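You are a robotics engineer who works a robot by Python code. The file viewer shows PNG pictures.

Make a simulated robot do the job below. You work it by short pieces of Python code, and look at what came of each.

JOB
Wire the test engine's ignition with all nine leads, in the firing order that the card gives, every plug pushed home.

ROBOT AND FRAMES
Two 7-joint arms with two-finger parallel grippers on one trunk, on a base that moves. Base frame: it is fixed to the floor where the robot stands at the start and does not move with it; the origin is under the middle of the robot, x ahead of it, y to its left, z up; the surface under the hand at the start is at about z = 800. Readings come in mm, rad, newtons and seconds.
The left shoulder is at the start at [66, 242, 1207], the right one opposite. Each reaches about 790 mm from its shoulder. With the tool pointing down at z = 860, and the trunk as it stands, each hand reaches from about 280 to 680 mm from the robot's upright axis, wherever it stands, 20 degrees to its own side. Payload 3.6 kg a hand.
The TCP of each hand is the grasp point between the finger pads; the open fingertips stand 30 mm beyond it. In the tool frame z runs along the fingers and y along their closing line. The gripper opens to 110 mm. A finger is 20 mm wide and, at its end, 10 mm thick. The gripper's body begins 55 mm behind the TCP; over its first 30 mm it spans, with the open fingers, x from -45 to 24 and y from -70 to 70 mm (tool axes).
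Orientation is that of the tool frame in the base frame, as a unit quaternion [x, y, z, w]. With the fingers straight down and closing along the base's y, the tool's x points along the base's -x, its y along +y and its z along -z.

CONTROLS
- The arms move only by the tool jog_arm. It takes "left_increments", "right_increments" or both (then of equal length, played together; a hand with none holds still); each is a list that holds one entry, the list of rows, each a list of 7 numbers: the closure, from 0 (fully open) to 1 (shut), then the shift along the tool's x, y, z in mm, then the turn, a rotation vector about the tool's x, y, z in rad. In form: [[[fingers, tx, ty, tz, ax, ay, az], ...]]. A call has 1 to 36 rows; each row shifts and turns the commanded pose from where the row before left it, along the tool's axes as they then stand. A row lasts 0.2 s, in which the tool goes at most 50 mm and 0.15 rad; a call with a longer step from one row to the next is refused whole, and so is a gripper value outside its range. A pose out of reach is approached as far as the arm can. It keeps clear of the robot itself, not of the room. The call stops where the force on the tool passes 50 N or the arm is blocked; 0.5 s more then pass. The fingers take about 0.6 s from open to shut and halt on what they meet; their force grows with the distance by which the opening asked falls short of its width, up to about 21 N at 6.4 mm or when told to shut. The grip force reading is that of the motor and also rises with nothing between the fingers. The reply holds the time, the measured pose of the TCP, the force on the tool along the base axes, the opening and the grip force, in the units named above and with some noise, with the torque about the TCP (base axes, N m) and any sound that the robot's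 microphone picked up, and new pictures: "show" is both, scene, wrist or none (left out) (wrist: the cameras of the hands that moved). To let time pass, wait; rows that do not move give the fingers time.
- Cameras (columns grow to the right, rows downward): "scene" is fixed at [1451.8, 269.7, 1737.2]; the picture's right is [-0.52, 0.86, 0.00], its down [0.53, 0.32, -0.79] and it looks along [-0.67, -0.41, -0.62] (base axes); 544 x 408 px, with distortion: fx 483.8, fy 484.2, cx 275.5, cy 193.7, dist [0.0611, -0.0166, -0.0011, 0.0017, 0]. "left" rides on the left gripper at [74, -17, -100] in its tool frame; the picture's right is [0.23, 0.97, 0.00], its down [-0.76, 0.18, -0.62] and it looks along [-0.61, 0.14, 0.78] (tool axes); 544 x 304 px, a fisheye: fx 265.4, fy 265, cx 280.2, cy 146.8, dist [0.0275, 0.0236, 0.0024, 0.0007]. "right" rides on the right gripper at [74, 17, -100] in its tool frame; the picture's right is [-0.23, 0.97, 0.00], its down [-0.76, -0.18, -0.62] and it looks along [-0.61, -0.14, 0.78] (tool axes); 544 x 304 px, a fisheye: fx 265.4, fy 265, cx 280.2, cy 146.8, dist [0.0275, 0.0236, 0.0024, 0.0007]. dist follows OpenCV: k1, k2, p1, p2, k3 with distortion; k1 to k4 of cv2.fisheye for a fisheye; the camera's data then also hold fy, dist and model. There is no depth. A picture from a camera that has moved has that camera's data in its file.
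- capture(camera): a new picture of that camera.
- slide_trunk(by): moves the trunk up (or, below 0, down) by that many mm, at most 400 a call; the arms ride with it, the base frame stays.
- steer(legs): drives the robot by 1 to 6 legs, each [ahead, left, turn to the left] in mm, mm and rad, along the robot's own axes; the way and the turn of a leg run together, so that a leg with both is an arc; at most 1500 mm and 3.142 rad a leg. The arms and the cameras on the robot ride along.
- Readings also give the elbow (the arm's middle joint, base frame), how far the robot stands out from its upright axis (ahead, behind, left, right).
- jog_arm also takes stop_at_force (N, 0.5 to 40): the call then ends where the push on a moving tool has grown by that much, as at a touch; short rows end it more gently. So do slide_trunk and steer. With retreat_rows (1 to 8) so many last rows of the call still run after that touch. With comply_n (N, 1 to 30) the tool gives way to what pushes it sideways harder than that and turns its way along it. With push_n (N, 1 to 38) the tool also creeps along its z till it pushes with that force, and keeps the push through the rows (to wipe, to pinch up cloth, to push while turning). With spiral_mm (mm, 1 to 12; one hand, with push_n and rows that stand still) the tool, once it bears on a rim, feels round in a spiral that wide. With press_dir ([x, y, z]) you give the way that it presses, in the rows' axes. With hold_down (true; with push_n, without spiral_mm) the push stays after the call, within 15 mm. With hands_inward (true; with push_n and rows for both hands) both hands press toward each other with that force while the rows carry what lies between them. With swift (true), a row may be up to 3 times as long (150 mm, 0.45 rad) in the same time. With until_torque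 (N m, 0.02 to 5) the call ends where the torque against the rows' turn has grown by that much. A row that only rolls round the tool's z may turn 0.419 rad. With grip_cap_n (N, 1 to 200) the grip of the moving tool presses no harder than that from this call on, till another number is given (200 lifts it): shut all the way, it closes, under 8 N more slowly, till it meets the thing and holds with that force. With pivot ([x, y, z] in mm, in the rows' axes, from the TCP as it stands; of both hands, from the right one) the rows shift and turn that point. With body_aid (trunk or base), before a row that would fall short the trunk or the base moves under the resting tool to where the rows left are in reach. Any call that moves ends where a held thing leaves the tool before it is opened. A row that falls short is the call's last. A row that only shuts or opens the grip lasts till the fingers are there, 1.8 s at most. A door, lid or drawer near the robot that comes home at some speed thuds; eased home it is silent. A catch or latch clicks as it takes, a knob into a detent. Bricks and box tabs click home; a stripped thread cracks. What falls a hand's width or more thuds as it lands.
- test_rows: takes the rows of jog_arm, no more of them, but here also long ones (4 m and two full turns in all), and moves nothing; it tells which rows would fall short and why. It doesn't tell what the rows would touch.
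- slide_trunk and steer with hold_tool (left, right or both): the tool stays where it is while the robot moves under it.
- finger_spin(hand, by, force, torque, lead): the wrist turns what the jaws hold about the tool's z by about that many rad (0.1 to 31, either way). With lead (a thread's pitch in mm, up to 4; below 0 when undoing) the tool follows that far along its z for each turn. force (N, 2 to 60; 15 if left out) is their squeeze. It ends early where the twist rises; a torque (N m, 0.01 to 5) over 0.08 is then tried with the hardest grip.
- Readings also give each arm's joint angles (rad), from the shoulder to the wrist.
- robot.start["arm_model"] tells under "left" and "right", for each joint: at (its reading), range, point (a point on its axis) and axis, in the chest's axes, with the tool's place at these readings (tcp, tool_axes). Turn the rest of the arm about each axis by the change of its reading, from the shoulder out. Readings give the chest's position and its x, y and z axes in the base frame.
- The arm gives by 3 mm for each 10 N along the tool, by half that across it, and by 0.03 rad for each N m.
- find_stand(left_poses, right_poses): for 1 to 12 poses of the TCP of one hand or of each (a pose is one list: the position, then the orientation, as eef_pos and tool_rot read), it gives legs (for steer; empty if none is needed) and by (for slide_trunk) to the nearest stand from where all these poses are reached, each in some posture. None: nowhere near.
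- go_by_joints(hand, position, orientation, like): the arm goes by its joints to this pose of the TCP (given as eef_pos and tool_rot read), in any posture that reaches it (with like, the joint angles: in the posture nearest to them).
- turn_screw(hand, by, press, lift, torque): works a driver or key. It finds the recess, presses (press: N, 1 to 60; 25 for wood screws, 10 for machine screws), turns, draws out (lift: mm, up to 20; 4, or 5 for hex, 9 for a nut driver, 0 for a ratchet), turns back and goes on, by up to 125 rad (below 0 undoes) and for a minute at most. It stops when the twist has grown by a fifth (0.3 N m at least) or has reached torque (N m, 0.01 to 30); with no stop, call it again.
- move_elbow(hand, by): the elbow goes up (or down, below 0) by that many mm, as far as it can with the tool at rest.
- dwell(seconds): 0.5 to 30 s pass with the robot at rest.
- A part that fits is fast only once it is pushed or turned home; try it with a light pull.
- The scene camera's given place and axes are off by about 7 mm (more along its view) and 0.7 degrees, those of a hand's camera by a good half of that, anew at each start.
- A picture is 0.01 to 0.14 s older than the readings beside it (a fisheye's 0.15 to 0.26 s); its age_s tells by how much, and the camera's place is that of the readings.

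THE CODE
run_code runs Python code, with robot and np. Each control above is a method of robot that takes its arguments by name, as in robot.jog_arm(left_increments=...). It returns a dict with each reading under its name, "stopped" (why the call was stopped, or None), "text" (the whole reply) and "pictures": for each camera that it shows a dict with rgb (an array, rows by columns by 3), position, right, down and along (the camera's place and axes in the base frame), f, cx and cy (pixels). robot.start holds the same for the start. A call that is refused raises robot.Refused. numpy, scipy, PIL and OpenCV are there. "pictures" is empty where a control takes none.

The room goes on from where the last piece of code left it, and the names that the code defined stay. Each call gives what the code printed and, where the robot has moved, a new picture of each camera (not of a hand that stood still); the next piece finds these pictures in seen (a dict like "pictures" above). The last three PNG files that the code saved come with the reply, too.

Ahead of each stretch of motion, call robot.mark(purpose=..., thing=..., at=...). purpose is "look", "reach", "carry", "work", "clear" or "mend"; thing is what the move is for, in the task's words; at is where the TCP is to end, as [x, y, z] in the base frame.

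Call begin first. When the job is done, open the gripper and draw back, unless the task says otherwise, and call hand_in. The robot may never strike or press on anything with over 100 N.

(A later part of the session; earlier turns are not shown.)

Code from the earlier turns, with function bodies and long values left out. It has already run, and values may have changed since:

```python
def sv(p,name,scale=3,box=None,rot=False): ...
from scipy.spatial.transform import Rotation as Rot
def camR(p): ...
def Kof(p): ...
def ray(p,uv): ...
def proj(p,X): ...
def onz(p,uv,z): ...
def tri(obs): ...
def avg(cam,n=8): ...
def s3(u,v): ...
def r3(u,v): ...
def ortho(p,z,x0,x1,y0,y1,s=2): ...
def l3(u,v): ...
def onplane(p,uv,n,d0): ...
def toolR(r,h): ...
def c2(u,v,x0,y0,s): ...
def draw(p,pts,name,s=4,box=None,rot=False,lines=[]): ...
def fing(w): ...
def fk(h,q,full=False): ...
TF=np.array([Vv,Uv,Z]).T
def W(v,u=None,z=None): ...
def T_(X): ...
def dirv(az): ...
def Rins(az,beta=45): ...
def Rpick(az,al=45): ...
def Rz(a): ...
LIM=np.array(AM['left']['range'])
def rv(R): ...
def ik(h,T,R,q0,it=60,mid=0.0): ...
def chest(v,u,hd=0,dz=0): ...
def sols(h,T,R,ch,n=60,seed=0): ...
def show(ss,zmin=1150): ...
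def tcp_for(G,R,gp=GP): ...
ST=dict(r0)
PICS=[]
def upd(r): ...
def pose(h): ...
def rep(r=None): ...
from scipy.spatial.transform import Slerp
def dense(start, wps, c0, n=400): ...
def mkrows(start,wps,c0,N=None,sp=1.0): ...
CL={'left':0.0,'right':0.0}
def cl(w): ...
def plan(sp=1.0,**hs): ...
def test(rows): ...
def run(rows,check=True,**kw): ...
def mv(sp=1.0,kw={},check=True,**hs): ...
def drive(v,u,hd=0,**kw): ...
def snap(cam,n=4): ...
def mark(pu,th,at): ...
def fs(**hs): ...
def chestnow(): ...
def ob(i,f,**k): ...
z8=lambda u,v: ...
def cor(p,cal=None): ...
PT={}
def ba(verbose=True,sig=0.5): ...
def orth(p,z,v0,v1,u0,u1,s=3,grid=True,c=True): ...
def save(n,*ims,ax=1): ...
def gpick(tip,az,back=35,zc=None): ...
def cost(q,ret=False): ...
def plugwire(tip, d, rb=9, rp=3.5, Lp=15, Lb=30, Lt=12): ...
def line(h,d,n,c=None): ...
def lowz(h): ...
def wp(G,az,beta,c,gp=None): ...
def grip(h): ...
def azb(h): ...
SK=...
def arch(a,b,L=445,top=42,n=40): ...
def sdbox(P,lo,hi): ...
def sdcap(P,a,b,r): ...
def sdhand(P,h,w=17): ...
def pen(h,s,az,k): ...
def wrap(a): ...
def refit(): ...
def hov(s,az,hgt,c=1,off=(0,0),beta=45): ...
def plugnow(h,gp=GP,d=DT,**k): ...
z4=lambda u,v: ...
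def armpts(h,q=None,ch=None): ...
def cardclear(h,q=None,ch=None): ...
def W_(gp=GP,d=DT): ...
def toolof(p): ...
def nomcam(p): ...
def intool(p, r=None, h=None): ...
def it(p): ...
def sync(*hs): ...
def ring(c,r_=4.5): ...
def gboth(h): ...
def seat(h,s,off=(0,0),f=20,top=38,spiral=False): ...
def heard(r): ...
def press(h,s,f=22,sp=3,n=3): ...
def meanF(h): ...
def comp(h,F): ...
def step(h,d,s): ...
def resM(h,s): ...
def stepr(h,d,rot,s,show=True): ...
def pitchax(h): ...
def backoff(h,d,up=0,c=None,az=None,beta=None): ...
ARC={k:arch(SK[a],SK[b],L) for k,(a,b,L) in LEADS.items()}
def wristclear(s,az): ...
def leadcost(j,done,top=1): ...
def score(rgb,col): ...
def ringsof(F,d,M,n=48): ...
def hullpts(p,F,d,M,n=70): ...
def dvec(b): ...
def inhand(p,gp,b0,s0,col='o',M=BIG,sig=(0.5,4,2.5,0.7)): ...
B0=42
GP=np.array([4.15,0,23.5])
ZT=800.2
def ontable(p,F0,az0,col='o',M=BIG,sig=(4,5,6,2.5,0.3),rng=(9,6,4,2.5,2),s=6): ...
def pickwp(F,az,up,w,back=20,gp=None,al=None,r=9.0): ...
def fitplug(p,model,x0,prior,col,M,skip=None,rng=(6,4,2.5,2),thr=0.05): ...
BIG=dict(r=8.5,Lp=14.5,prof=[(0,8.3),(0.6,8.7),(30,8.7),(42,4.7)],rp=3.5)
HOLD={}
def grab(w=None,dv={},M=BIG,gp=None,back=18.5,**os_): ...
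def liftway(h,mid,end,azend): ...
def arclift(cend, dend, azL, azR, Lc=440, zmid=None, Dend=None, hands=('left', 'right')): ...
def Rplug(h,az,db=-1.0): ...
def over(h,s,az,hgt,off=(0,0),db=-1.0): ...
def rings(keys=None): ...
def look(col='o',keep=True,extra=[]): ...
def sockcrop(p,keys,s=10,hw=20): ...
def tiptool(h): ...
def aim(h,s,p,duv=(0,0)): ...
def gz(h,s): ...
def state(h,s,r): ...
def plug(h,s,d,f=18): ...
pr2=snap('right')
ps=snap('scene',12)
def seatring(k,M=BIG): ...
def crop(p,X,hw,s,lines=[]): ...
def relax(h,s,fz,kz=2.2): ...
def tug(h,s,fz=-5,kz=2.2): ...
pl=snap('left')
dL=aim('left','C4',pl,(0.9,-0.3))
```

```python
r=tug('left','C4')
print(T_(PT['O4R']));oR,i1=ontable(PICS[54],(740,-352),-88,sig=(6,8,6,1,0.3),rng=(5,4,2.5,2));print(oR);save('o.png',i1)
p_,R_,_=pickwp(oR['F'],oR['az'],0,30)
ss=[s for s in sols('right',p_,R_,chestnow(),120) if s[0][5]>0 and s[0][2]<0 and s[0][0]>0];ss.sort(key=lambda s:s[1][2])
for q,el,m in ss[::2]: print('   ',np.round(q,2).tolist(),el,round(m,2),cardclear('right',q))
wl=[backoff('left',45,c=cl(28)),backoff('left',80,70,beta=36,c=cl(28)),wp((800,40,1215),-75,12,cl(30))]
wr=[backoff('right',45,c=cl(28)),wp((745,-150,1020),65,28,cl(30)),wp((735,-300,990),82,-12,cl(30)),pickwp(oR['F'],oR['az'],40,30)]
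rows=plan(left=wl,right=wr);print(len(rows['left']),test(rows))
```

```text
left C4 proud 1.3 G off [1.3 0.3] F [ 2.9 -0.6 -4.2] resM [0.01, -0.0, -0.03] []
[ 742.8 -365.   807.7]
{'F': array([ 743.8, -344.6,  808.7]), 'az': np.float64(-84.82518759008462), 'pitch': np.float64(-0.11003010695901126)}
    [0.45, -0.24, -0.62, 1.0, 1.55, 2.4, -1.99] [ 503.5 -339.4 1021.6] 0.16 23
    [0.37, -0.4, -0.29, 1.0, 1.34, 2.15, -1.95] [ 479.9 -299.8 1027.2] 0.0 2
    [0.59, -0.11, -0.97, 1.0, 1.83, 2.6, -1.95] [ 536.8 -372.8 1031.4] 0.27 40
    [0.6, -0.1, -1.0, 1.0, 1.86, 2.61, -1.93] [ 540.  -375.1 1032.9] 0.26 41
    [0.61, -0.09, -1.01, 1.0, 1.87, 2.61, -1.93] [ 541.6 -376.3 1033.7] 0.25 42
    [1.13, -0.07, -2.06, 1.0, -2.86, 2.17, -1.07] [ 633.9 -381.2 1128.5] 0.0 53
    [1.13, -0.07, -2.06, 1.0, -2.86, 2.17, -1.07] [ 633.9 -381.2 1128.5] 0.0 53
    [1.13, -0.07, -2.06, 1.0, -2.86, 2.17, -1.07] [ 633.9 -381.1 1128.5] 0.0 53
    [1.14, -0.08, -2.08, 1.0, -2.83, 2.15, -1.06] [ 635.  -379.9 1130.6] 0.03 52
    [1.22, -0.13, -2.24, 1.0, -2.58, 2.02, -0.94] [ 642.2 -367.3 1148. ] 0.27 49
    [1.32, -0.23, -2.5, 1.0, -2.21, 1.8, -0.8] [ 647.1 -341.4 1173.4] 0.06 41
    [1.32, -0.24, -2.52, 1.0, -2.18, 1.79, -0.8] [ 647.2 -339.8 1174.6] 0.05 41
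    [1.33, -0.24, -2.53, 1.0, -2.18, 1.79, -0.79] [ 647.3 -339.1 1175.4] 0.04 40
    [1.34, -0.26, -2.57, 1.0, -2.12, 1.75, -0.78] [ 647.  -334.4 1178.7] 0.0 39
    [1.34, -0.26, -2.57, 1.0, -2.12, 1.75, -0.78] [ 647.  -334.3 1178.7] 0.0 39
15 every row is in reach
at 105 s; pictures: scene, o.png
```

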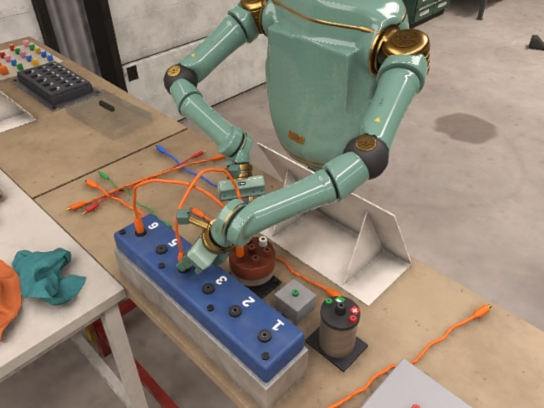

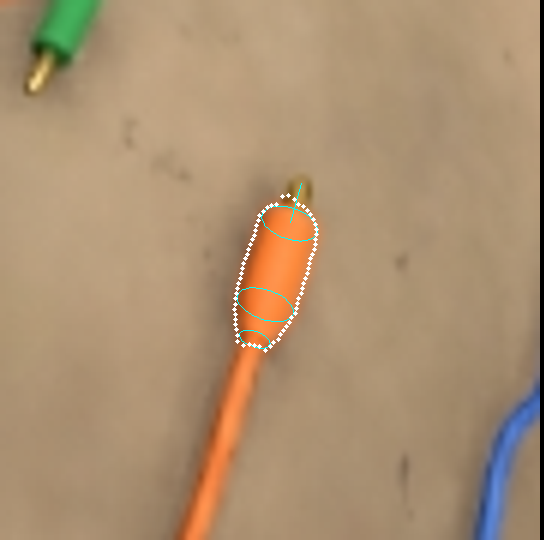

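```python
def letgo(w=28,hs=('left','right')):
    r=run({h:line(h,[0,0,meanF(h)[2]/2.5],1,cl(w))+line(h,[0,0,0],1,cl(w)) for h in hs},False)
    for h in hs: HOLD.pop(h,None)
    print('open',[ST[h+'_opening'] for h in hs],heard(r)[:1])
mark('clear','orange lead',wl[-1][0])
letgo()
mark('reach','orange lead',wr[-1][0])
r=mv(0.9,left=wl,right=wr);rep(r);print(cardclear('right'))
pr=snap('right');ps=snap('scene');pl=snap('left')
oR,i1=ontable(pr,oR['F'],oR['az']);print(oR);save('o.png',i1)
draw(cor(ps),[],'s.png',5,(90,110,390,380),lines=[ARC['4']@TF.T])
```

```text
open [28.5, 28.3] ['stops so far: 1']
l tcp [ 797.8   47.9 1236.6] F [0.  0.4 0. ] open 29.3 gf 0.1 el [ 571.   278.1 1376.7] q [2.06, 0.89, -1.73, 1.72, -1.77, 1.83, -1.05]
r tcp [ 740.4 -311.4  866.5] F [-0.8 -0.1 -0.3] open 30.0 gf 0.1 el [ 662.8 -359.6 1202.1] q [1.41, -0.16, -2.4, 1.17, -2.3, 1.92, -0.8]
base [ 322.7 -184.4] -0.16 chest [ 350.2 -186.8 1292.3] t 109.1
  > left joints allow a turn about the tool's z of: [1.92, -4.538]
  > right joints allow a turn about the tool's z of: [4.014, -2.269]
  > stops so far: 1
43
{'F': array([ 741.7, -344.5,  808.5]), 'az': np.float64(-86.43260184562747), 'pitch': np.float64(1.2997849920228473)}
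at 109 s; pictures: scene, right, left, o.png, s.png
```

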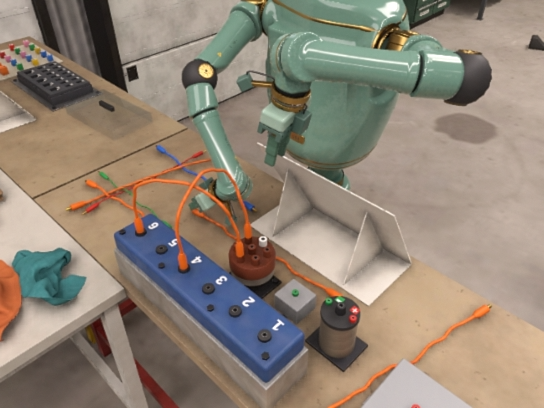

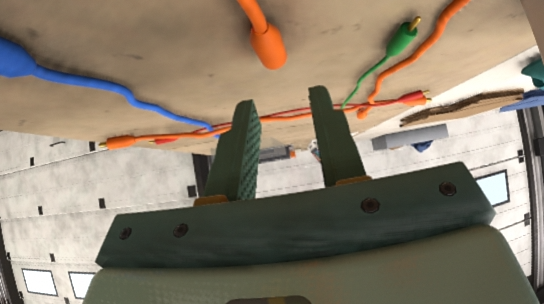

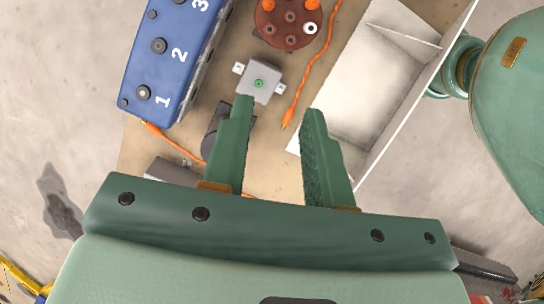

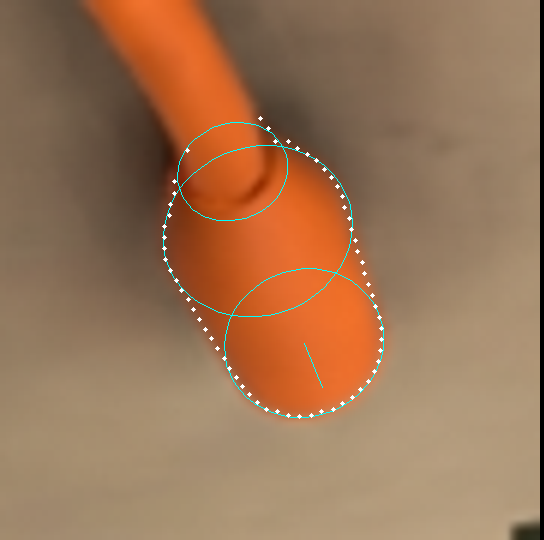

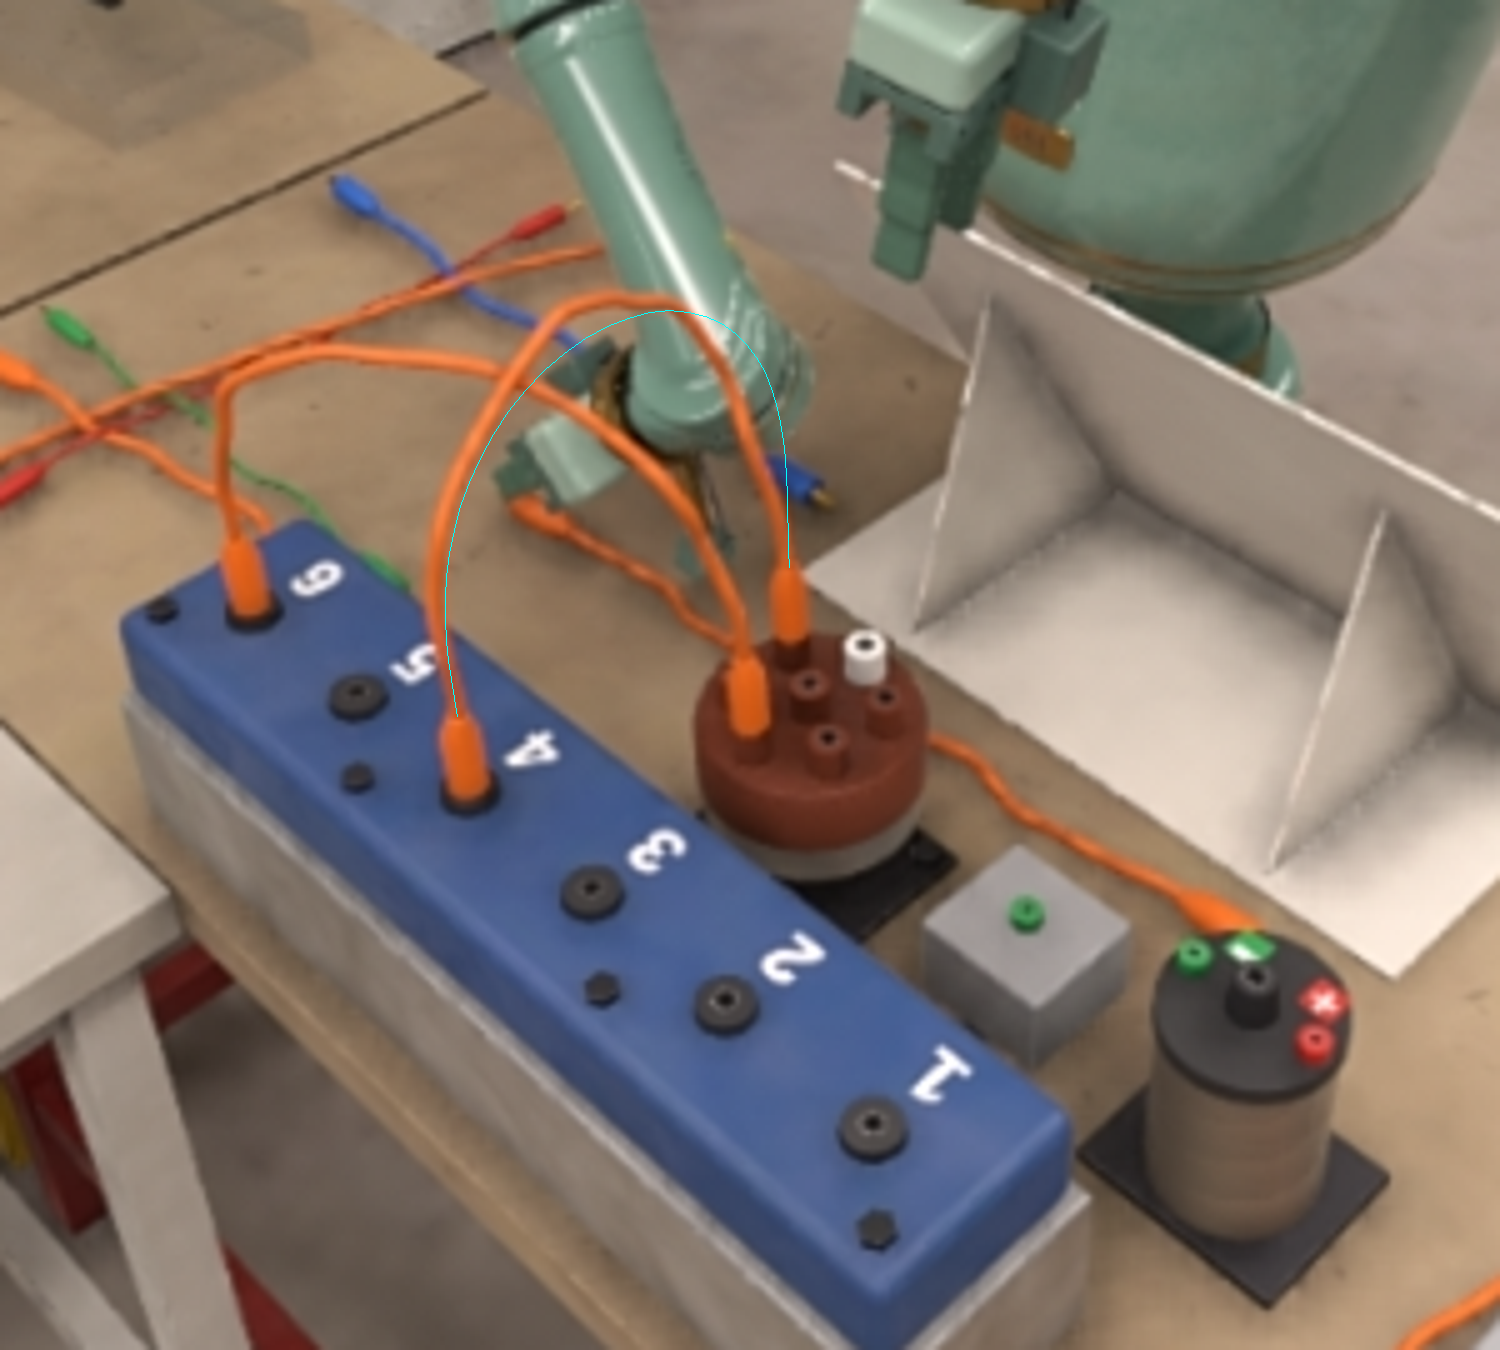

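```python
def grab(dv={},M=BIG,gp=None,back=17.5,**os_):
    gp=GP if gp is None else gp;tg={}
    for h,o in os_.items(): tg[h]=pickwp(o['F'][:2]+[dv.get(h,0),0],o['az'],0,110*(1-CL[h]),back,gp,r=M['r']+0.2)
    rows=plan(0.5,**{h:[t] for h,t in tg.items()});r=run(rows)
    fix={}
    for h in os_:
        fz=ST[h+'_wrist_force'][2];print(h,'low',round(lowz(h),1),'Fz',fz)
        if fz>2.5 and lowz(h)>801.6: raise RuntimeError('blocked above the bench')
        fix[h]=[0,0,-max(0,lowz(h)-800.3) if fz<1.5 else (fz-1.5)/3]
    r=run({h:line(h,fix[h],1)+line(h,[0,0,0],3,1.0) for h in os_},False)
    for h,o in os_.items():
        t,R=pose(h);g=T_(t+R@gp);a=np.radians(o['az']);s=(o['F']-g)[:2]@[np.cos(a),np.sin(a)]
        HOLD[h]=dict(s=s+1.5,pitch=o['pitch']+0.7,gp=gp,M=M,e=g[2]-ZT-M['r'])
        print(h,'G',g,'low',round(lowz(h),1),'s',round(s+1.5,1),'open',ST[h+'_opening'],'F',T_(ST[h+'_wrist_force']))
    return r
mark('reach','orange lead',pickwp(oR['F'],oR['az'],0,30)[0])
r=grab(right=oR,back=18);print(cardclear('right'))
assert 15.5<ST['right_opening']<17.5 and lowz('right')<801.3
mark('carry','orange lead',wp((725,-700,835),90,-43,1)[0])
r=mv(0.7,right=[wp((738,-335,832),93,-45,1),wp((728,-400,838),91,-43,1)])
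r=drive(314,-440,0);rep(r)
pl=snap('left');ps=snap('scene')
save('o.png',orth(ps,808,600,900,-500,50,2),orth(pl,808,600,900,-500,50,2),ax=0)
```

```text
right low 799.3 Fz 0.0
right G [ 740.4 -324.5  808. ] low 799.3 s 21.6 open 16.6 F [-0.6 -0.4  1.7]
45
l tcp [ 790.2 -200.5 1235.4] F [ 0.6 -0.8 -0.2] open 29.3 gf 0.1 el [ 565.6   25.9 1376.8] q [2.06, 0.88, -1.73, 1.72, -1.77, 1.83, -1.06]
r tcp [ 718.4 -636.4  857.4] F [-0.4  0.2  0. ] open 16.6 gf 21.4 el [ 663.8 -699.  1206.7] q [1.43, 0.13, -2.33, 1.42, -2.4, 1.84, -0.69]
base [ 315.6 -434.4] -0.05 chest [ 342.7 -436.2 1292.4] t 115.3
  > stops so far: 1
at 115 s; pictures: scene, right, left, o.png
```

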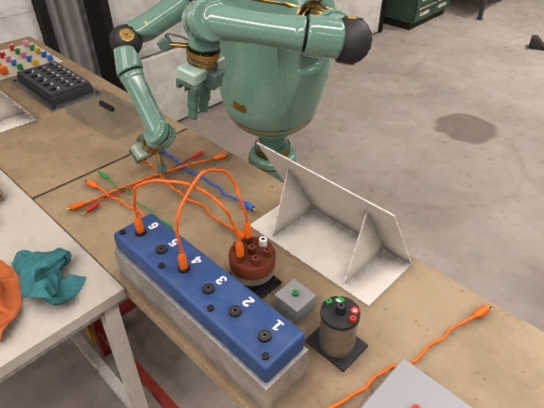

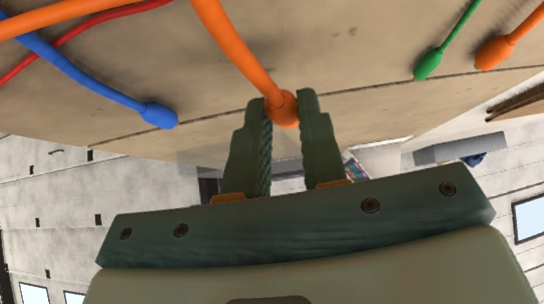

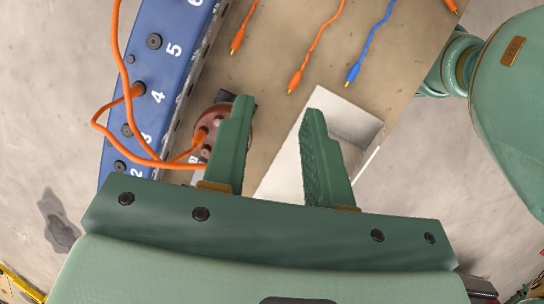

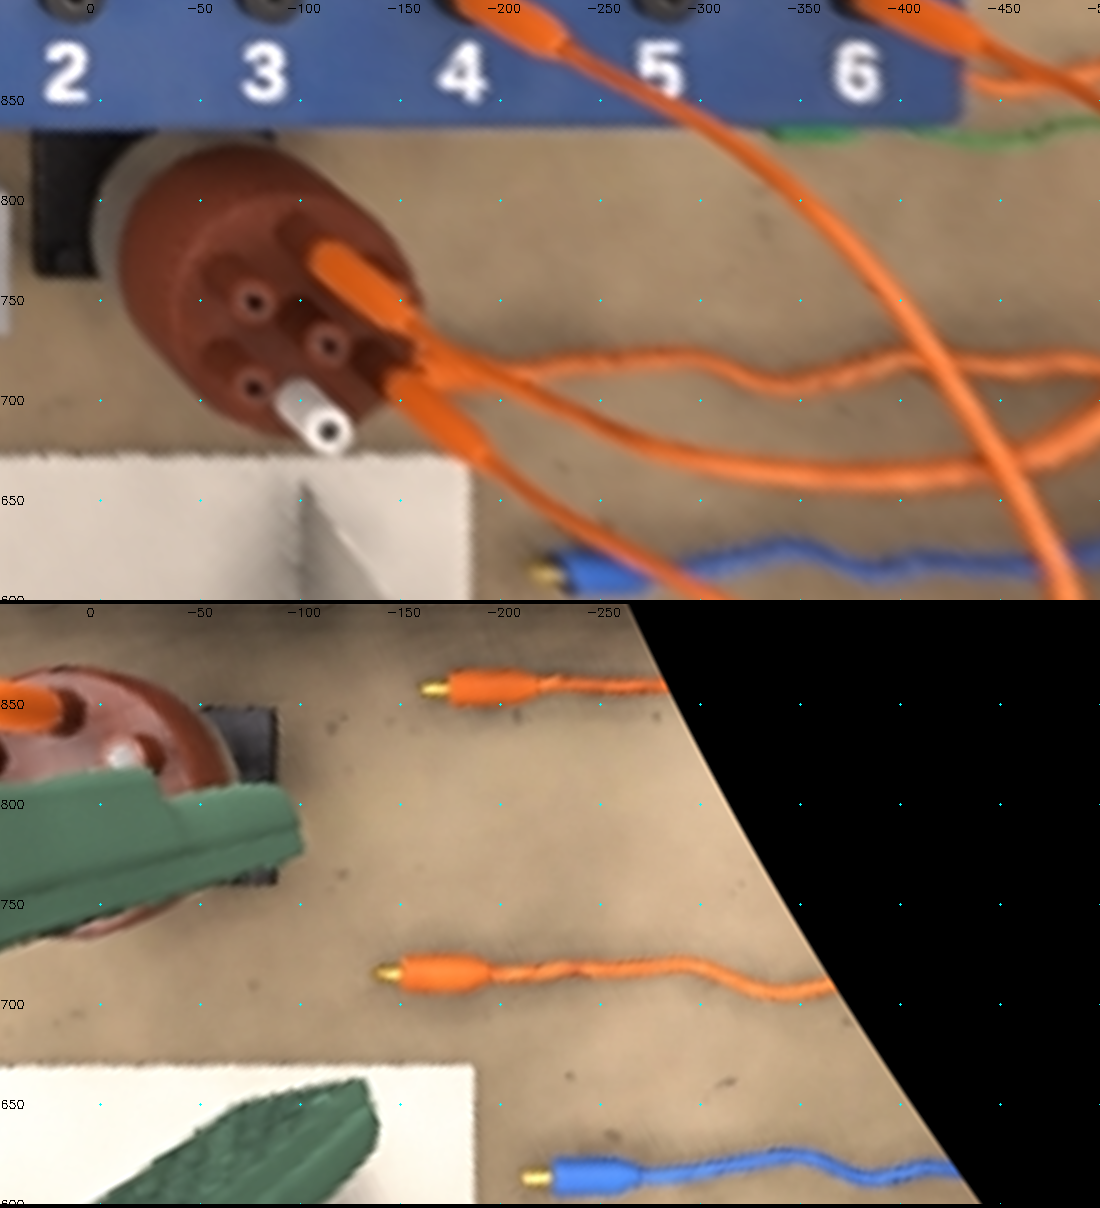

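```python
g=grip('right')
mark('reach','orange lead',pickwp((716,-205),90,40,30)[0])
rows=plan(left=[wp((750,-250,1080),-85,-12,cl(30)),pickwp((716,-205),90,40,30)],right=[wp(g+[0,-53,-3],90,-43,1)]);print(test(rows))
r=run(rows);rep(r);print(cardclear('left'))
pl=snap('left');oL,i1=ontable(pl,(716,-205),90);print(oL);save('o.png',i1)
```

```text
every row is in reach
l tcp [ 715.6 -240.7  869.3] F [-0.6 -0.6  0.1] open 29.3 gf 0.0 el [ 666.4 -199.7 1214.1] q [1.46, 0.05, -2.41, 1.4, -2.33, 1.88, -0.67]
r tcp [ 718.8 -690.6  853.6] F [0.4 0.5 0.3] open 16.6 gf 21.4 el [ 656.1 -738.5 1213.5] q [1.45, 0.26, -2.37, 1.49, -2.43, 1.78, -0.66]
base [ 315.6 -434.3] -0.05 chest [ 342.3 -437.3 1291.9] t 118.0
  > left joints allow a turn about the tool's z of: [2.443, -3.84]
  > right joints allow a turn about the tool's z of: [3.84, -2.443]
  > stops so far: 1
75
{'F': array([ 714.2, -206.8,  808.9]), 'az': np.float64(89.79046368840075), 'pitch': np.float64(-0.9936780714082692)}
at 118 s; pictures: scene, right, left, o.png
```

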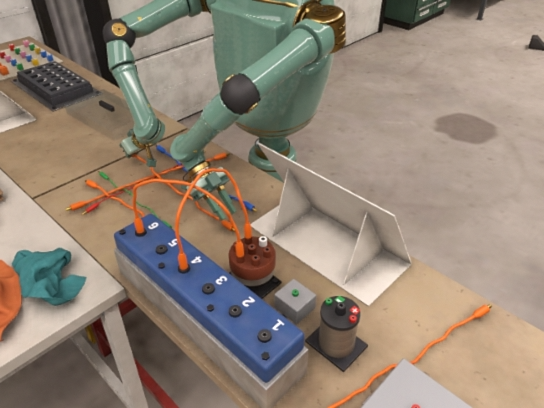

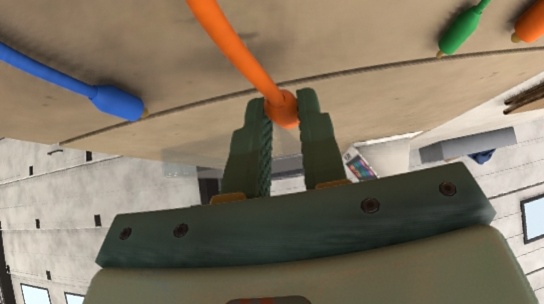

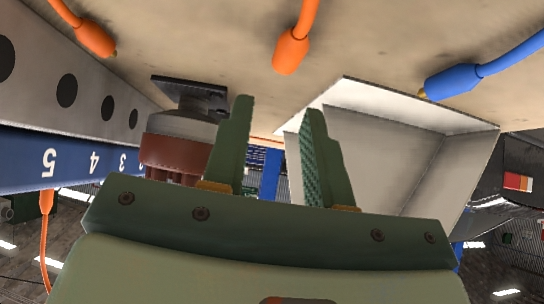

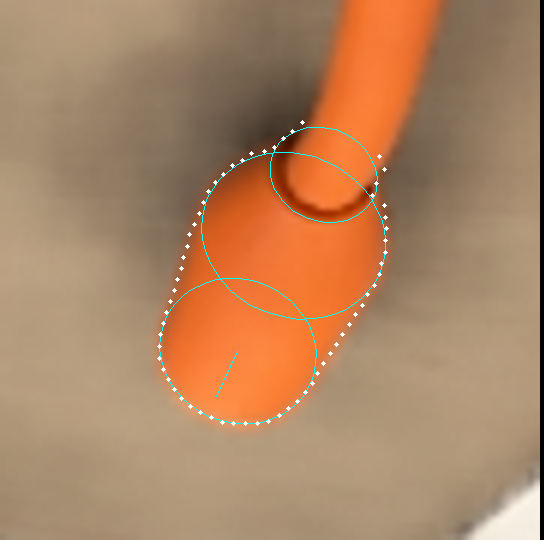

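```python
def grab(dv={},M=BIG,gp=None,back=18,**os_):
    gp=GP if gp is None else gp;tg={}
    for h,o in os_.items(): tg[h]=pickwp(o['F'][:2]+[dv.get(h,0),0],o['az'],0,110*(1-CL[h]),back,gp,r=M['r']+0.2)
    rows=plan(0.5,**{h:[t] for h,t in tg.items()});r=run(rows)
    fix={}
    for h in os_:
        fz=ST[h+'_wrist_force'][2];print(h,'low',round(lowz(h),1),'Fz',fz)
        if fz>2.5 and lowz(h)>801.6: raise RuntimeError('blocked above the bench')
        fix[h]=[0,0,-max(0.5,lowz(h)-799.6) if fz<1.5 else (fz-1.5)/3]
    r=run({h:line(h,fix[h],1)+line(h,[0,0,0],3,1.0) for h in os_},False)
    for h,o in os_.items():
        t,R=pose(h);g=T_(t+R@gp);a=np.radians(o['az']);s=(o['F']-g)[:2]@[np.cos(a),np.sin(a)]
        HOLD[h]=dict(s=s+2,pitch=o['pitch']+0.7,gp=gp,M=M,e=g[2]-ZT-M['r'])
        print(h,'G',g,'low',round(lowz(h),1),'s',round(s+2,1),'open',ST[h+'_opening'],'F',T_(ST[h+'_wrist_force']))
    return r
r=grab(left=oL)
def post(h,s,az,st,n=70,hg=20,beta=None,zmin=1130):
    p_,R_,_=wp(SK[s]+[0,0,hg],az,beta or B0,1);ch=chest(*st)
    ss=[x for x in sols(h,p_,R_,ch,n) if x[0][2]<0 and x[0][0]>0 and x[1][2]>zmin and x[2]>0.05];ss.sort(key=lambda x:(np.sign(x[0][5]),x[1][2]));print(h,s,az,st)
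    for q,el,m in ss[::max(1,len(ss)//6)]: print('   ',np.round(q,2).tolist(),el,round(m,2),cardclear(h,q,ch))
for st in[(320,-80),(320,40),(320,160)]:
    post('right','T3',-25,st)
post('right','T3',20,(320,40));post('left','C3',-60,(320,40))
```

```text
left low 799.6 Fz 5.1
left G [ 713.7 -225.7  808.3] low 799.6 s 20.9 open 16.8 F [ 1.1 -0.   2.4]
right T3 -25 (320, -80)
    [1.4, -0.34, -2.0, 1.08, 1.4, -1.79, -0.49] [ 636.9 -194.8 1209.7] 0.06 20
right T3 -25 (320, 40)
    [1.49, 0.04, -2.03, 1.57, 1.33, -1.83, -0.35] [ 669.6 -190.8 1227.5] 0.44 20
    [1.76, -0.16, -2.39, 1.57, 1.47, -1.45, -0.28] [ 667.7 -134.2 1302.8] 0.18 20
right T3 -25 (320, 160)
    [1.57, 0.38, -2.14, 1.85, 1.17, -1.71, -0.38] [ 659.5 -176.7 1250.2] 0.43 20
    [1.65, 0.33, -2.24, 1.85, 1.19, -1.63, -0.34] [ 665.6 -162.1 1271.7] 0.32 20
right T3 20 (320, 40)
    [1.43, 0.42, -1.97, 1.85, 0.74, -1.21, -1.23] [ 649.6 -306.6 1215.8] 0.59 16
    [1.62, 0.32, -2.22, 1.85, 0.72, -1.09, -1.02] [ 666.1 -278.6 1265.8] 0.35 16
left C3 -60 (320, 40)
    [1.11, 0.05, -0.92, 0.78, 1.48, -1.09, 2.8] [ 640.9  272.3 1144.8] 0.2 38
    [1.32, 0.13, -1.54, 0.78, 1.96, -0.8, 2.74] [ 660.6  290.6 1192. ] 0.26 92
    [1.42, 0.12, -1.8, 0.78, 2.22, -0.68, 2.65] [ 667.1  288.3 1214.6] 0.35 112
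    [1.43, 0.12, -1.83, 0.78, 2.26, -0.67, 2.64] [ 667.6  287.7 1217. ] 0.36 115
    [1.09, 0.04, -0.86, 0.78, -2.31, 1.12, -0.96] [ 638.9  268.7 1141.2] 0.44 33
    [1.2, 0.1, -1.18, 0.78, -1.98, 0.97, -0.86] [ 649.9  284.3 1163.5] 0.5 61
    [1.37, 0.13, -1.65, 0.78, -1.46, 0.74, -0.81] [ 663.6  290.6 1202. ] 0.53 101
    [1.43, 0.12, -1.83, 0.78, -1.23, 0.67, -0.84] [ 667.6  287.7 1216.8] 0.52 114
at 120 s; pictures: scene, left
```

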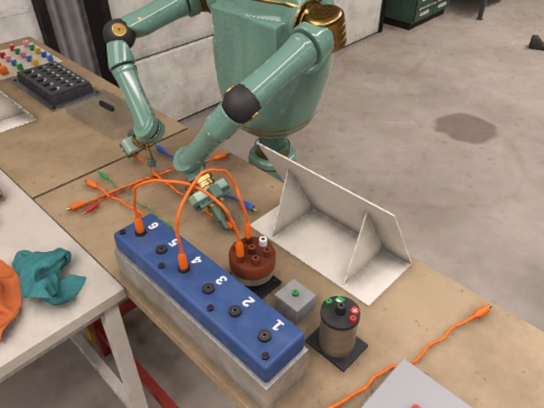

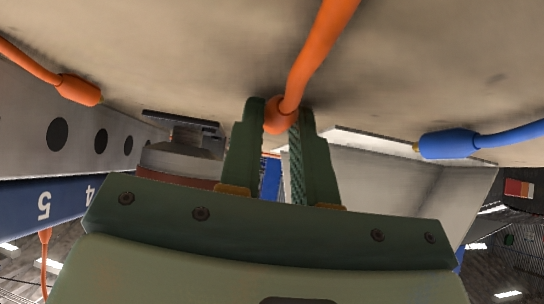

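```python
def simq(h,wps,q=None,ch=None,start=None,n=40):
    A,pc=ch or chestnow();q=np.array(ST[h+'_joint angles'] if q is None else q,float)
    s,fp,fr,_=dense(start or pose(h),wps,1);out=[]
    for x in np.linspace(0,s[-1],n):
        q,e=ik(h,A.T@(TF@fp(x)-pc),A.T@fr(x).as_matrix(),q)
        out.append((q.copy(),e))
    return out
def jpath(h,qa,qb,ch=None):
    A,pc=ch or chestnow();G=[];Rs=[]
    for s in np.linspace(0,1,13):
        t,R=fk(h,qa+(qb-qa)*s);G.append(T_(A@(t+R@GP)+pc));Rs.append(A@R)
    G=np.array(G);sl=Slerp([0,1],Rot.from_matrix([Rs[0],Rs[-1]]))
    return max(np.linalg.norm(G[i]-(G[0]+(G[-1]-G[0])*i/12)) for i in range(13)),np.degrees(max(np.linalg.norm(rv(sl(i/12).as_matrix().T@Rs[i])) for i in range(13)))
for G,az,b in[((760,-620,930),60,42),((800,-620,930),50,42),((800,-620,900),45,42),((780,-620,900),55,35),((820,-640,900),35,42),((780,-600,880),55,42),((840,-620,920),40,42)]:
    o=simq('right',[wp((725,-690,865),88,-25,1),wp(G,az,b,1)]);print(G,az,b,np.round(o[-1][0],2).tolist(),round(o[-1][1],1))
for s,az,st in[('T5',80,(320,-60)),('T5',80,(320,40)),('mod',55,(320,100)),('TC',-35,(320,100)),('T1',55,(320,40)),('C5',30,(320,-100)),('coilred',-15,(320,350))]: post('right',s,az,st,50)
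```

```text
(760, -620, 930) 60 42 [1.16, 1.08, -1.67, 1.93, -1.96, 0.52, -0.37] 0.3
(800, -620, 930) 50 42 [1.13, 1.01, -1.6, 1.86, -2.2, 0.56, -0.04] 0.2
(800, -620, 900) 45 42 [1.03, 0.97, -1.56, 1.83, -2.44, 0.55, 0.19] 0.0
(780, -620, 900) 55 35 [1.15, 0.97, -1.66, 1.83, -2.15, 0.66, -0.18] 0.2
(820, -640, 900) 35 42 [1.0, 0.97, -1.52, 1.82, -2.64, 0.62, 0.45] 0.0
(780, -600, 880) 55 42 [1.02, 0.94, -1.61, 1.78, -2.19, 0.47, -0.13] 0.2
(840, -620, 920) 40 42 [1.09, 0.92, -1.54, 1.76, -2.42, 0.62, 0.23] 0.3
right T5 80 (320, -60)
    [1.28, 0.49, -1.66, 1.46, 1.88, -0.73, 2.71] [ 631.2 -426.1 1183.2] 0.3 111
    [1.3, 0.49, -1.69, 1.46, 1.9, -0.71, 2.69] [ 633.5 -425.5 1188.6] 0.31 112
    [1.31, 0.49, -1.71, 1.46, 1.91, -0.7, 2.69] [ 634.4 -425.3 1190.7] 0.31 112
    [1.5, 0.44, -2.0, 1.46, 2.15, -0.49, 2.52] [ 651.2 -413.2 1234.3] 0.48 118
    [1.65, 0.36, -2.25, 1.46, 2.59, -0.33, 2.15] [ 663.  -391.5 1271.5] 0.27 121
    [1.5, 0.44, -2.0, 1.46, -1.23, 0.48, -0.87] [ 651.5 -412.8 1235.1] 0.56 118
right T5 80 (320, 40)
    [1.34, 0.72, -1.75, 1.52, 2.16, -0.72, 2.38] [ 603.  -388.2 1208.5] 0.62 103
    [1.37, 0.72, -1.79, 1.52, 2.18, -0.7, 2.36] [ 605.2 -387.4 1213.2] 0.64 104
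    [1.39, 0.71, -1.82, 1.52, 2.21, -0.68, 2.35] [ 607.  -386.7 1217.4] 0.65 105
    [1.47, 0.69, -1.96, 1.52, 2.32, -0.6, 2.25] [ 614.8 -382.  1234.6] 0.54 108
    [1.31, 0.72, -1.71, 1.52, -1.4, 0.75, -1.12] [ 600.6 -388.9 1203. ] 0.86 101
    [1.48, 0.69, -1.97, 1.52, -1.12, 0.6, -1.2] [ 615.3 -381.6 1235.6] 0.6 108
    [1.54, 0.67, -2.06, 1.52, -0.99, 0.55, -1.26] [ 620.8 -376.9 1248.3] 0.5 111
    [1.64, 0.62, -2.23, 1.52, -0.71, 0.47, -1.42] [ 630.5 -365.5 1269.4] 0.34 114
right mod 55 (320, 100)
    [1.11, 0.49, -1.71, 1.65, -2.67, 0.67, 0.41] [ 609.8 -264.4 1138.5] 0.19 -5
    [1.17, 0.48, -1.8, 1.65, -2.68, 0.63, 0.52] [ 618.6 -261.8 1151.7] 0.18 3
    [1.29, 0.44, -1.96, 1.65, -2.74, 0.55, 0.75] [ 634.5 -253.2 1177.7] 0.12 15
right TC -35 (320, 100)
    [1.74, 0.08, -2.36, 1.78, 1.45, -1.62, -0.09] [ 675.7 -149.9 1299.9] 0.2 15
    [1.82, 0.01, -2.46, 1.78, 1.47, -1.5, -0.08] [ 673.9 -127.3 1320. ] 0.11 15
right T1 55 (320, 40)
    [1.32, 0.77, -1.85, 1.99, -2.64, 0.66, 0.5] [ 591.2 -401.  1204.5] 0.22 13
    [1.35, 0.76, -1.88, 1.99, -2.65, 0.65, 0.54] [ 593.9 -399.9 1209.2] 0.21 13
    [1.52, 0.71, -2.1, 1.99, -2.76, 0.55, 0.82] [ 612.7 -387.3 1243.4] 0.11 13
    [1.57, 0.68, -2.17, 1.99, -2.81, 0.52, 0.93] [ 618.3 -381.8 1254.2] 0.05 13
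right C5 30 (320, -100)
    [1.44, 0.36, -1.8, 1.24, 1.17, -0.68, -2.25] [ 657.3 -425.9 1220.5] 0.75 163
    [1.58, 0.31, -2.06, 1.24, 1.2, -0.53, -2.14] [ 666.4 -413.2 1255.6] 0.51 168
    [1.15, 0.35, -1.29, 1.24, -2.58, 0.95, 0.18] [ 633.2 -424.2 1152.7] 0.29 146
    [1.25, 0.37, -1.48, 1.24, -2.48, 0.86, 0.31] [ 642.6 -429.  1176.7] 0.38 153
    [1.34, 0.37, -1.62, 1.24, -2.41, 0.78, 0.41] [ 649.6 -429.3 1196.3] 0.46 158
    [1.59, 0.3, -2.08, 1.24, -2.2, 0.51, 0.76] [ 667.2 -411.4 1259. ] 0.48 169
    [1.71, 0.21, -2.33, 1.24, -2.15, 0.35, 1.01] [ 672.7 -389.  1290.3] 0.23 172
right coilred -15 (320, 350)
    [1.63, 0.17, -2.22, 1.84, 1.18, -1.64, -0.37] [ 674.    76.9 1268.5] 0.35 38
    [1.11, 0.35, -1.61, 1.84, 2.77, 2.03, 1.1] [ 622.5   25.4 1133.4] 0.09 6
    [1.85, -0.05, -2.49, 1.84, -2.67, 1.34, 2.16] [ 671.3  139.6 1331.1] 0.08 41
at 120 s; pictures: none, as the robot has not moved
```

```python
def solsq(h,w,ch,sign,seeds):
    A,pc=ch;out=[]
    for q0 in seeds:
        q,e=ik(h,A.T@(w[0]-pc),A.T@w[1],q0)
        if e<1 and np.sign(q[5])==sign: out.append(q)
    return out
ch=chestnow();best=[]
for G,az,b in[((760,-620,930),60,42),((770,-620,890),55,42),((760,-620,900),62,50),((760,-620,930),65,50)]:
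    qa=simq('right',[wp((725,-690,865),88,-25,1),wp(G,az,b,1)])[-1][0];print(G,az,b,np.round(qa,2).tolist())
    for G2,az2 in[((780,-600,960),45),((780,-580,1000),35),((790,-560,1050),25),((790,-540,1100),20),((800,-600,1000),20)]:
        seeds=[np.r_[qa[0]+d*.7,qa[1]-d*.3,qa[2]-d,qa[3],0.8,-0.6,-2.2] for d in(0,.25,.5,.7)]
        o=[(*jpath('right',qa,q),q) for q in solsq('right',wp(G2,az2,42,1),ch,-1,seeds)]
        if o: d_,a_,q=min(o,key=lambda x:x[1]);print('    ',G2,az2,round(d_),round(a_),np.round(q,2).tolist())
```

```text
(760, -620, 930) 60 42 [1.16, 1.08, -1.67, 1.93, -1.96, 0.52, -0.37]
     (780, -600, 960) 45 93 24 [1.62, 0.95, -2.17, 2.05, 0.69, -0.5, -2.07]
     (780, -580, 1000) 35 120 30 [1.64, 0.91, -2.07, 2.18, 0.75, -0.83, -1.75]
     (790, -560, 1050) 25 148 37 [1.74, 0.81, -2.0, 2.24, 0.94, -1.12, -1.47]
     (790, -540, 1100) 20 170 42 [1.88, 0.71, -1.96, 2.27, 1.15, -1.28, -1.31]
     (800, -600, 1000) 20 135 35 [1.58, 0.88, -1.99, 2.17, 0.77, -1.09, -1.45]
(770, -620, 890) 55 42 [1.05, 1.01, -1.64, 1.83, -2.13, 0.45, -0.16]
     (780, -600, 960) 45 93 23 [1.61, 0.95, -2.16, 2.05, 0.7, -0.51, -2.09]
     (780, -580, 1000) 35 123 31 [1.63, 0.92, -2.05, 2.18, 0.76, -0.84, -1.76]
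     (790, -560, 1050) 25 155 39 [1.71, 0.82, -1.97, 2.24, 0.95, -1.14, -1.49]
     (790, -540, 1100) 20 179 44 [1.84, 0.72, -1.92, 2.27, 1.16, -1.31, -1.33]
     (800, -600, 1000) 20 140 36 [1.55, 0.89, -1.96, 2.17, 0.78, -1.1, -1.47]
(760, -620, 900) 62 50 [0.99, 1.06, -1.59, 1.79, -1.47, 0.32, -0.87]
     (780, -600, 960) 45 72 17 [1.59, 0.96, -2.13, 2.05, 0.73, -0.52, -2.12]
     (780, -580, 1000) 35 97 23 [1.6, 0.93, -2.02, 2.18, 0.77, -0.85, -1.79]
     (790, -560, 1050) 25 125 29 [1.68, 0.83, -1.93, 2.24, 0.96, -1.16, -1.51]
     (790, -540, 1100) 20 148 33 [1.8, 0.73, -1.88, 2.27, 1.16, -1.33, -1.34]
     (800, -600, 1000) 20 108 26 [1.52, 0.9, -1.93, 2.17, 0.79, -1.11, -1.49]
(760, -620, 930) 65 50 [1.05, 1.1, -1.58, 1.84, -1.43, 0.42, -0.95]
     (780, -600, 960) 45 76 18 [1.59, 0.96, -2.13, 2.05, 0.73, -0.52, -2.12]
     (780, -580, 1000) 35 99 24 [1.6, 0.93, -2.02, 2.18, 0.77, -0.85, -1.78]
     (790, -560, 1050) 25 125 29 [1.69, 0.83, -1.94, 2.24, 0.96, -1.15, -1.5]
     (790, -540, 1100) 20 147 34 [1.81, 0.73, -1.89, 2.27, 1.16, -1.33, -1.34]
     (800, -600, 1000) 20 110 26 [1.53, 0.9, -1.94, 2.17, 0.79, -1.11, -1.49]
at 120 s; pictures: none, as the robot has not moved
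```

```python
def bestswitch(h,qa,Gs,azs,bs,sign=-1,j5=0.8):
    ch=chestnow();o=[]
    for G2 in Gs:
      for az2 in azs:
        for b2 in bs:
            seeds=[np.r_[qa[0]+d*.7,qa[1]-d*.3,qa[2]-d,qa[3],j5,0.4*sign,qa[4]+qa[6]-j5+(.6 if sign<0 else -.6)] for d in(0,.25,.5)]
            for q in solsq(h,wp(G2,az2,b2,1),ch,sign,seeds):
                if np.minimum(q-LIM[:,0],LIM[:,1]-q).min()>0.25 and abs(q[5])>0.22: o.append((*jpath(h,qa,q),G2,az2,b2,q))
    o.sort(key=lambda x:x[0]+3*x[1]);return o
for G,az,b in[((765,-620,900),66,58),((765,-620,890),60,60),((765,-600,890),62,56)]:
    qa=simq('right',[wp((725,-690,865),88,-25,1),wp(G,az,b,1)])[-1][0];print(G,az,b,np.round(qa,2).tolist())
    for x in bestswitch('right',qa,[G,tuple(np.add(G,[10,10,30]))],[40,50,60],[45,52,58])[:3]: print('    ',round(x[0]),round(x[1]),x[2:5],np.round(x[5],2).tolist())
```

```text
(765, -620, 900) 66 58 [0.74, 1.02, -1.3, 1.67, -1.01, 0.47, -1.55]
     36 10 ((765, -620, 900), 40, 58) [0.5, 1.03, -1.16, 1.93, 0.2, -0.32, -2.25]
     39 11 ((765, -620, 900), 40, 58) [0.45, 1.02, -1.09, 1.93, 0.29, -0.33, -2.37]
     41 11 ((np.int64(775), np.int64(-610), np.int64(930)), 40, 58) [0.62, 1.05, -1.23, 2.0, 0.29, -0.4, -2.23]
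(765, -620, 890) 60 60 [0.61, 1.01, -1.21, 1.69, -1.0, 0.35, -1.5]
     31 8 ((765, -620, 890), 40, 58) [0.45, 1.0, -1.12, 1.9, 0.22, -0.3, -2.32]
     34 9 ((765, -620, 890), 40, 58) [0.4, 0.99, -1.05, 1.9, 0.32, -0.31, -2.44]
     36 9 ((np.int64(775), np.int64(-610), np.int64(920)), 40, 58) [0.56, 1.02, -1.18, 1.97, 0.31, -0.39, -2.29]
(765, -600, 890) 62 56 [0.8, 0.99, -1.41, 1.72, -1.23, 0.3, -1.19]
     35 9 ((765, -600, 890), 40, 58) [0.53, 0.97, -1.22, 1.91, 0.09, -0.36, -2.13]
     37 10 ((765, -600, 890), 50, 52) [0.93, 1.01, -1.62, 1.86, 0.51, -0.25, -2.48]
     37 10 ((np.int64(775), np.int64(-590), np.int64(920)), 50, 58) [0.77, 1.02, -1.38, 1.89, 0.66, -0.23, -2.71]
at 120 s; pictures: none, as the robot has not moved
```

```python
print(grip('left'),grip('right'))
wl=[wp((716,-230,840),-90,-41,1),wp((728,-238,872),-89,-27,1),wp((748,-254,905),-88,-9,1),wp((772,-290,940),-86,12,1),wp((790,-330,965),-85,28,1)]
wr=[wp((720,-704,848),90,-38,1),wp((724,-698,862),87,-20,1),wp((735,-680,877),81,3,1),wp((751,-642,890),71,32,1),wp((765,-600,895),62,56,1)]
mark('carry','orange lead',wl[-1][0])
r=mv(0.85,left=wl,right=wr);rep(r);look()
qa=np.array(ST['right_joint angles']);G=tuple(grip('right').round())
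o=bestswitch('right',qa,[G,tuple(np.add(G,[10,10,30]))],[35,42,50,58],[45,52,58])
for x in o[:6]: print('    ',round(x[0]),round(x[1]),np.array(x[2]),x[3:5],np.round(x[5],2).tolist())
```

```text
[ 713.7 -225.7  808.3] [ 718.8 -703.5  833.6]
l tcp [ 789.2 -314.3  984.5] F [ 0.2  0.8 -1.3] open 16.5 gf 20.9 el [ 603.2   -4.2 1222.7] q [1.38, 0.74, -1.65, 1.7, -1.8, 1.08, -0.91]
r tcp [ 754.3 -620.6  905.6] F [-0.6 -1.3 -0.5] open 16.3 gf 20.8 el [ 491.6 -928.5 1149.9] q [0.8, 1.01, -1.41, 1.74, -1.24, 0.3, -1.17]
base [ 315.6 -434.3] -0.05 chest [ 342.3 -437.2 1291.4] t 123.8
  > left joints allow a turn about the tool's z of: [2.094, -4.014]
  > right joints allow a turn about the tool's z of: [6.283, -1.92]
  > stops so far: 1
left e,tilt,s,y [-0.1, -0.1, 17.2, 0.0] table pitch -0.3 e by height -0.4
right e,tilt,s,y [-0.5, -0.2, 21.2, 0.4] table pitch 2.0 e by height -0.7
     34 9 [ 765. -601.  896.] (42, 58) [0.58, 1.0, -1.26, 1.91, 0.14, -0.33, -2.19]
     37 10 [ 765. -601.  896.] (42, 58) [0.53, 0.99, -1.19, 1.91, 0.24, -0.33, -2.31]
     38 10 [ 765. -601.  896.] (50, 52) [0.95, 1.02, -1.63, 1.88, 0.52, -0.26, -2.48]
     39 10 [ 775. -591.  926.] (50, 58) [0.79, 1.03, -1.39, 1.91, 0.67, -0.24, -2.7]
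     40 11 [ 775. -591.  926.] (42, 58) [0.71, 1.01, -1.33, 1.98, 0.24, -0.4, -2.17]
     40 11 [ 765. -601.  896.] (35, 58) [0.49, 0.96, -1.18, 1.96, 0.03, -0.5, -1.98]
at 124 s; pictures: scene, right, left, o.png
```

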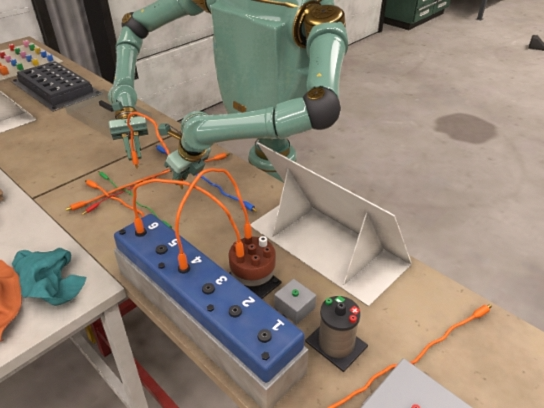

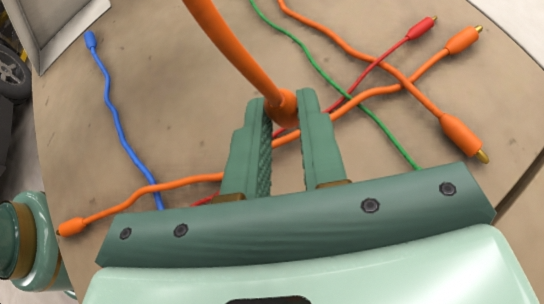

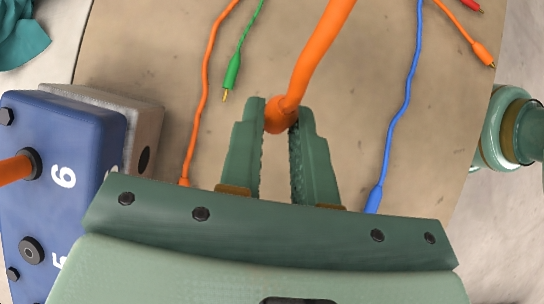

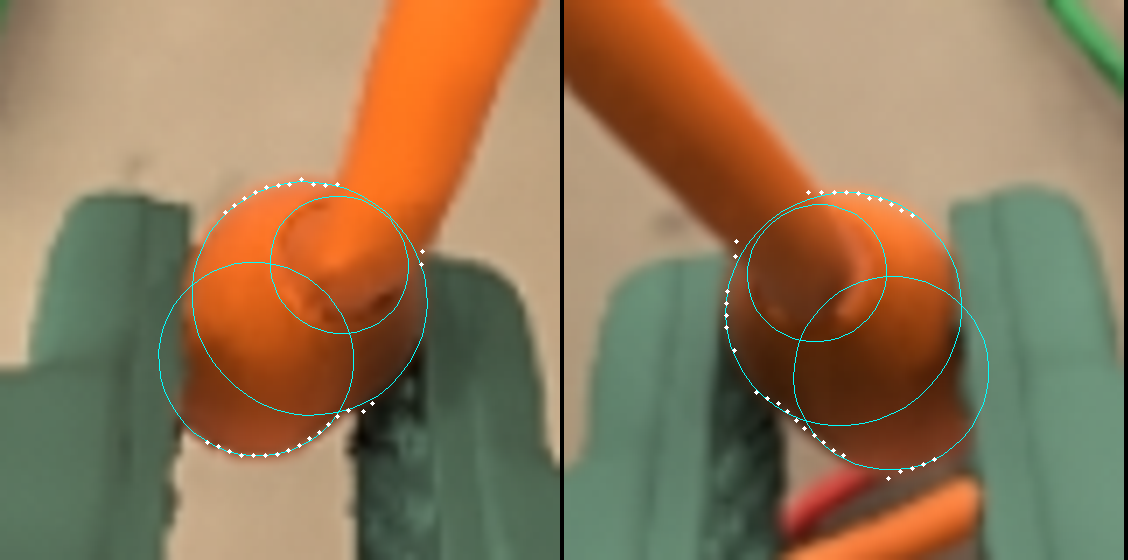

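```python
def gbj(h,w,like): return upd(robot.go_by_joints(hand=h,position=list(map(float,w[0])),orientation=list(map(float,Rot.from_matrix(w[1]).as_quat())),like=list(map(float,like))))
r=gbj('right',wp((775,-591,926),42,56,1),[0.8,1.01,-1.44,1.97,0.3,-0.39,-2.15]);rep(r)
rows=plan(0.9,left=[wp((830,-340,1090),-76,38,1),wp((880,-360,1215),-66,42,1)],right=[wp((770,-580,1060),25,46,1),wp((755,-560,1205),0,42,1)]);print(len(rows['left']),test(rows))
```

```text
l tcp [ 789.1 -314.3  984.5] F [ 0.3  0.3 -0.4] open 16.5 gf 21.1 el [ 603.2   -4.2 1222.7] q [1.38, 0.74, -1.65, 1.7, -1.8, 1.08, -0.91]
r tcp [ 759.  -604.9  936. ] F [0.2 0.1 0. ] open 16.3 gf 20.5 el [ 489.8 -929.5 1156.6] q [0.82, 1.02, -1.45, 1.99, 0.25, -0.44, -2.1]
base [ 315.6 -434.3] -0.05 chest [ 343.1 -436.6 1291. ] t 126.7
  > stops so far: 1
9 every row is in reach
at 127 s; pictures: scene, right
```

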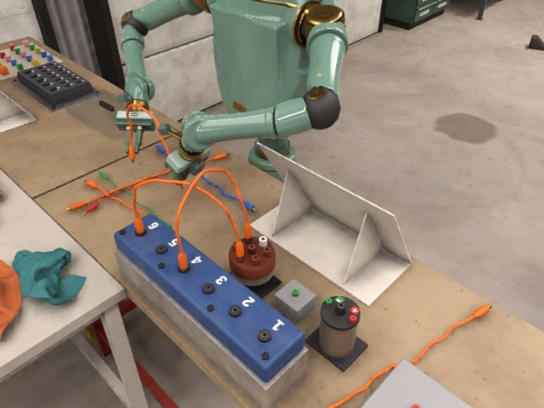

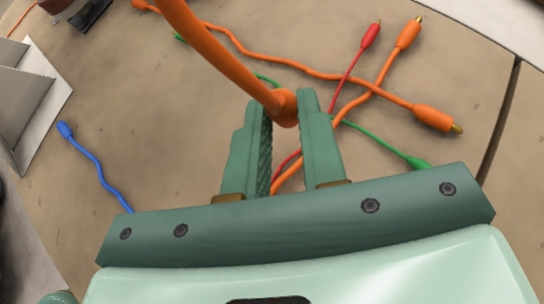

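```python
mark('carry','orange lead',wp((880,-360,1215),-66,42,1)[0])
r=run(rows);rep(r);look()
print(armpts('right')[0][[3,5]],armpts('left')[0][[3,5]])
```

```text
l tcp [ 874.7 -343.1 1229.5] F [ 0.1 -0.1 -0.4] open 16.3 gf 21.3 el [ 624.7  -25.4 1310.2] q [1.7, 0.67, -1.4, 1.57, -1.69, 1.26, -0.62]
r tcp [ 736.7 -560.6 1217.7] F [-0.1 -0.6 -0.3] open 16.3 gf 21.8 el [ 623.2 -846.3 1320.9] q [1.74, 0.65, -1.39, 2.36, 1.83, -2.2, -0.75]
base [ 315.6 -434.3] -0.05 chest [ 343.4 -436.6 1291. ] t 128.9
  > left joints allow a turn about the tool's z of: [2.269, -3.665]
  > right joints allow a turn about the tool's z of: [3.84, -2.443]
  > stops so far: 1
left e,tilt,s,y [-2.4, 6.0, 17.1, -0.2] table pitch -0.3 e by height -0.4
right e,tilt,s,y [-0.3, -0.7, 20.7, 0.2] table pitch 2.0 e by height -0.7
[[ 624.6 -845.9 1320.5]
 [ 609.3 -559.6 1359.7]] [[ 625.7  -24.  1310.8]
 [ 822.  -227.7 1372.4]]
at 129 s; pictures: scene, right, left, o.png
```

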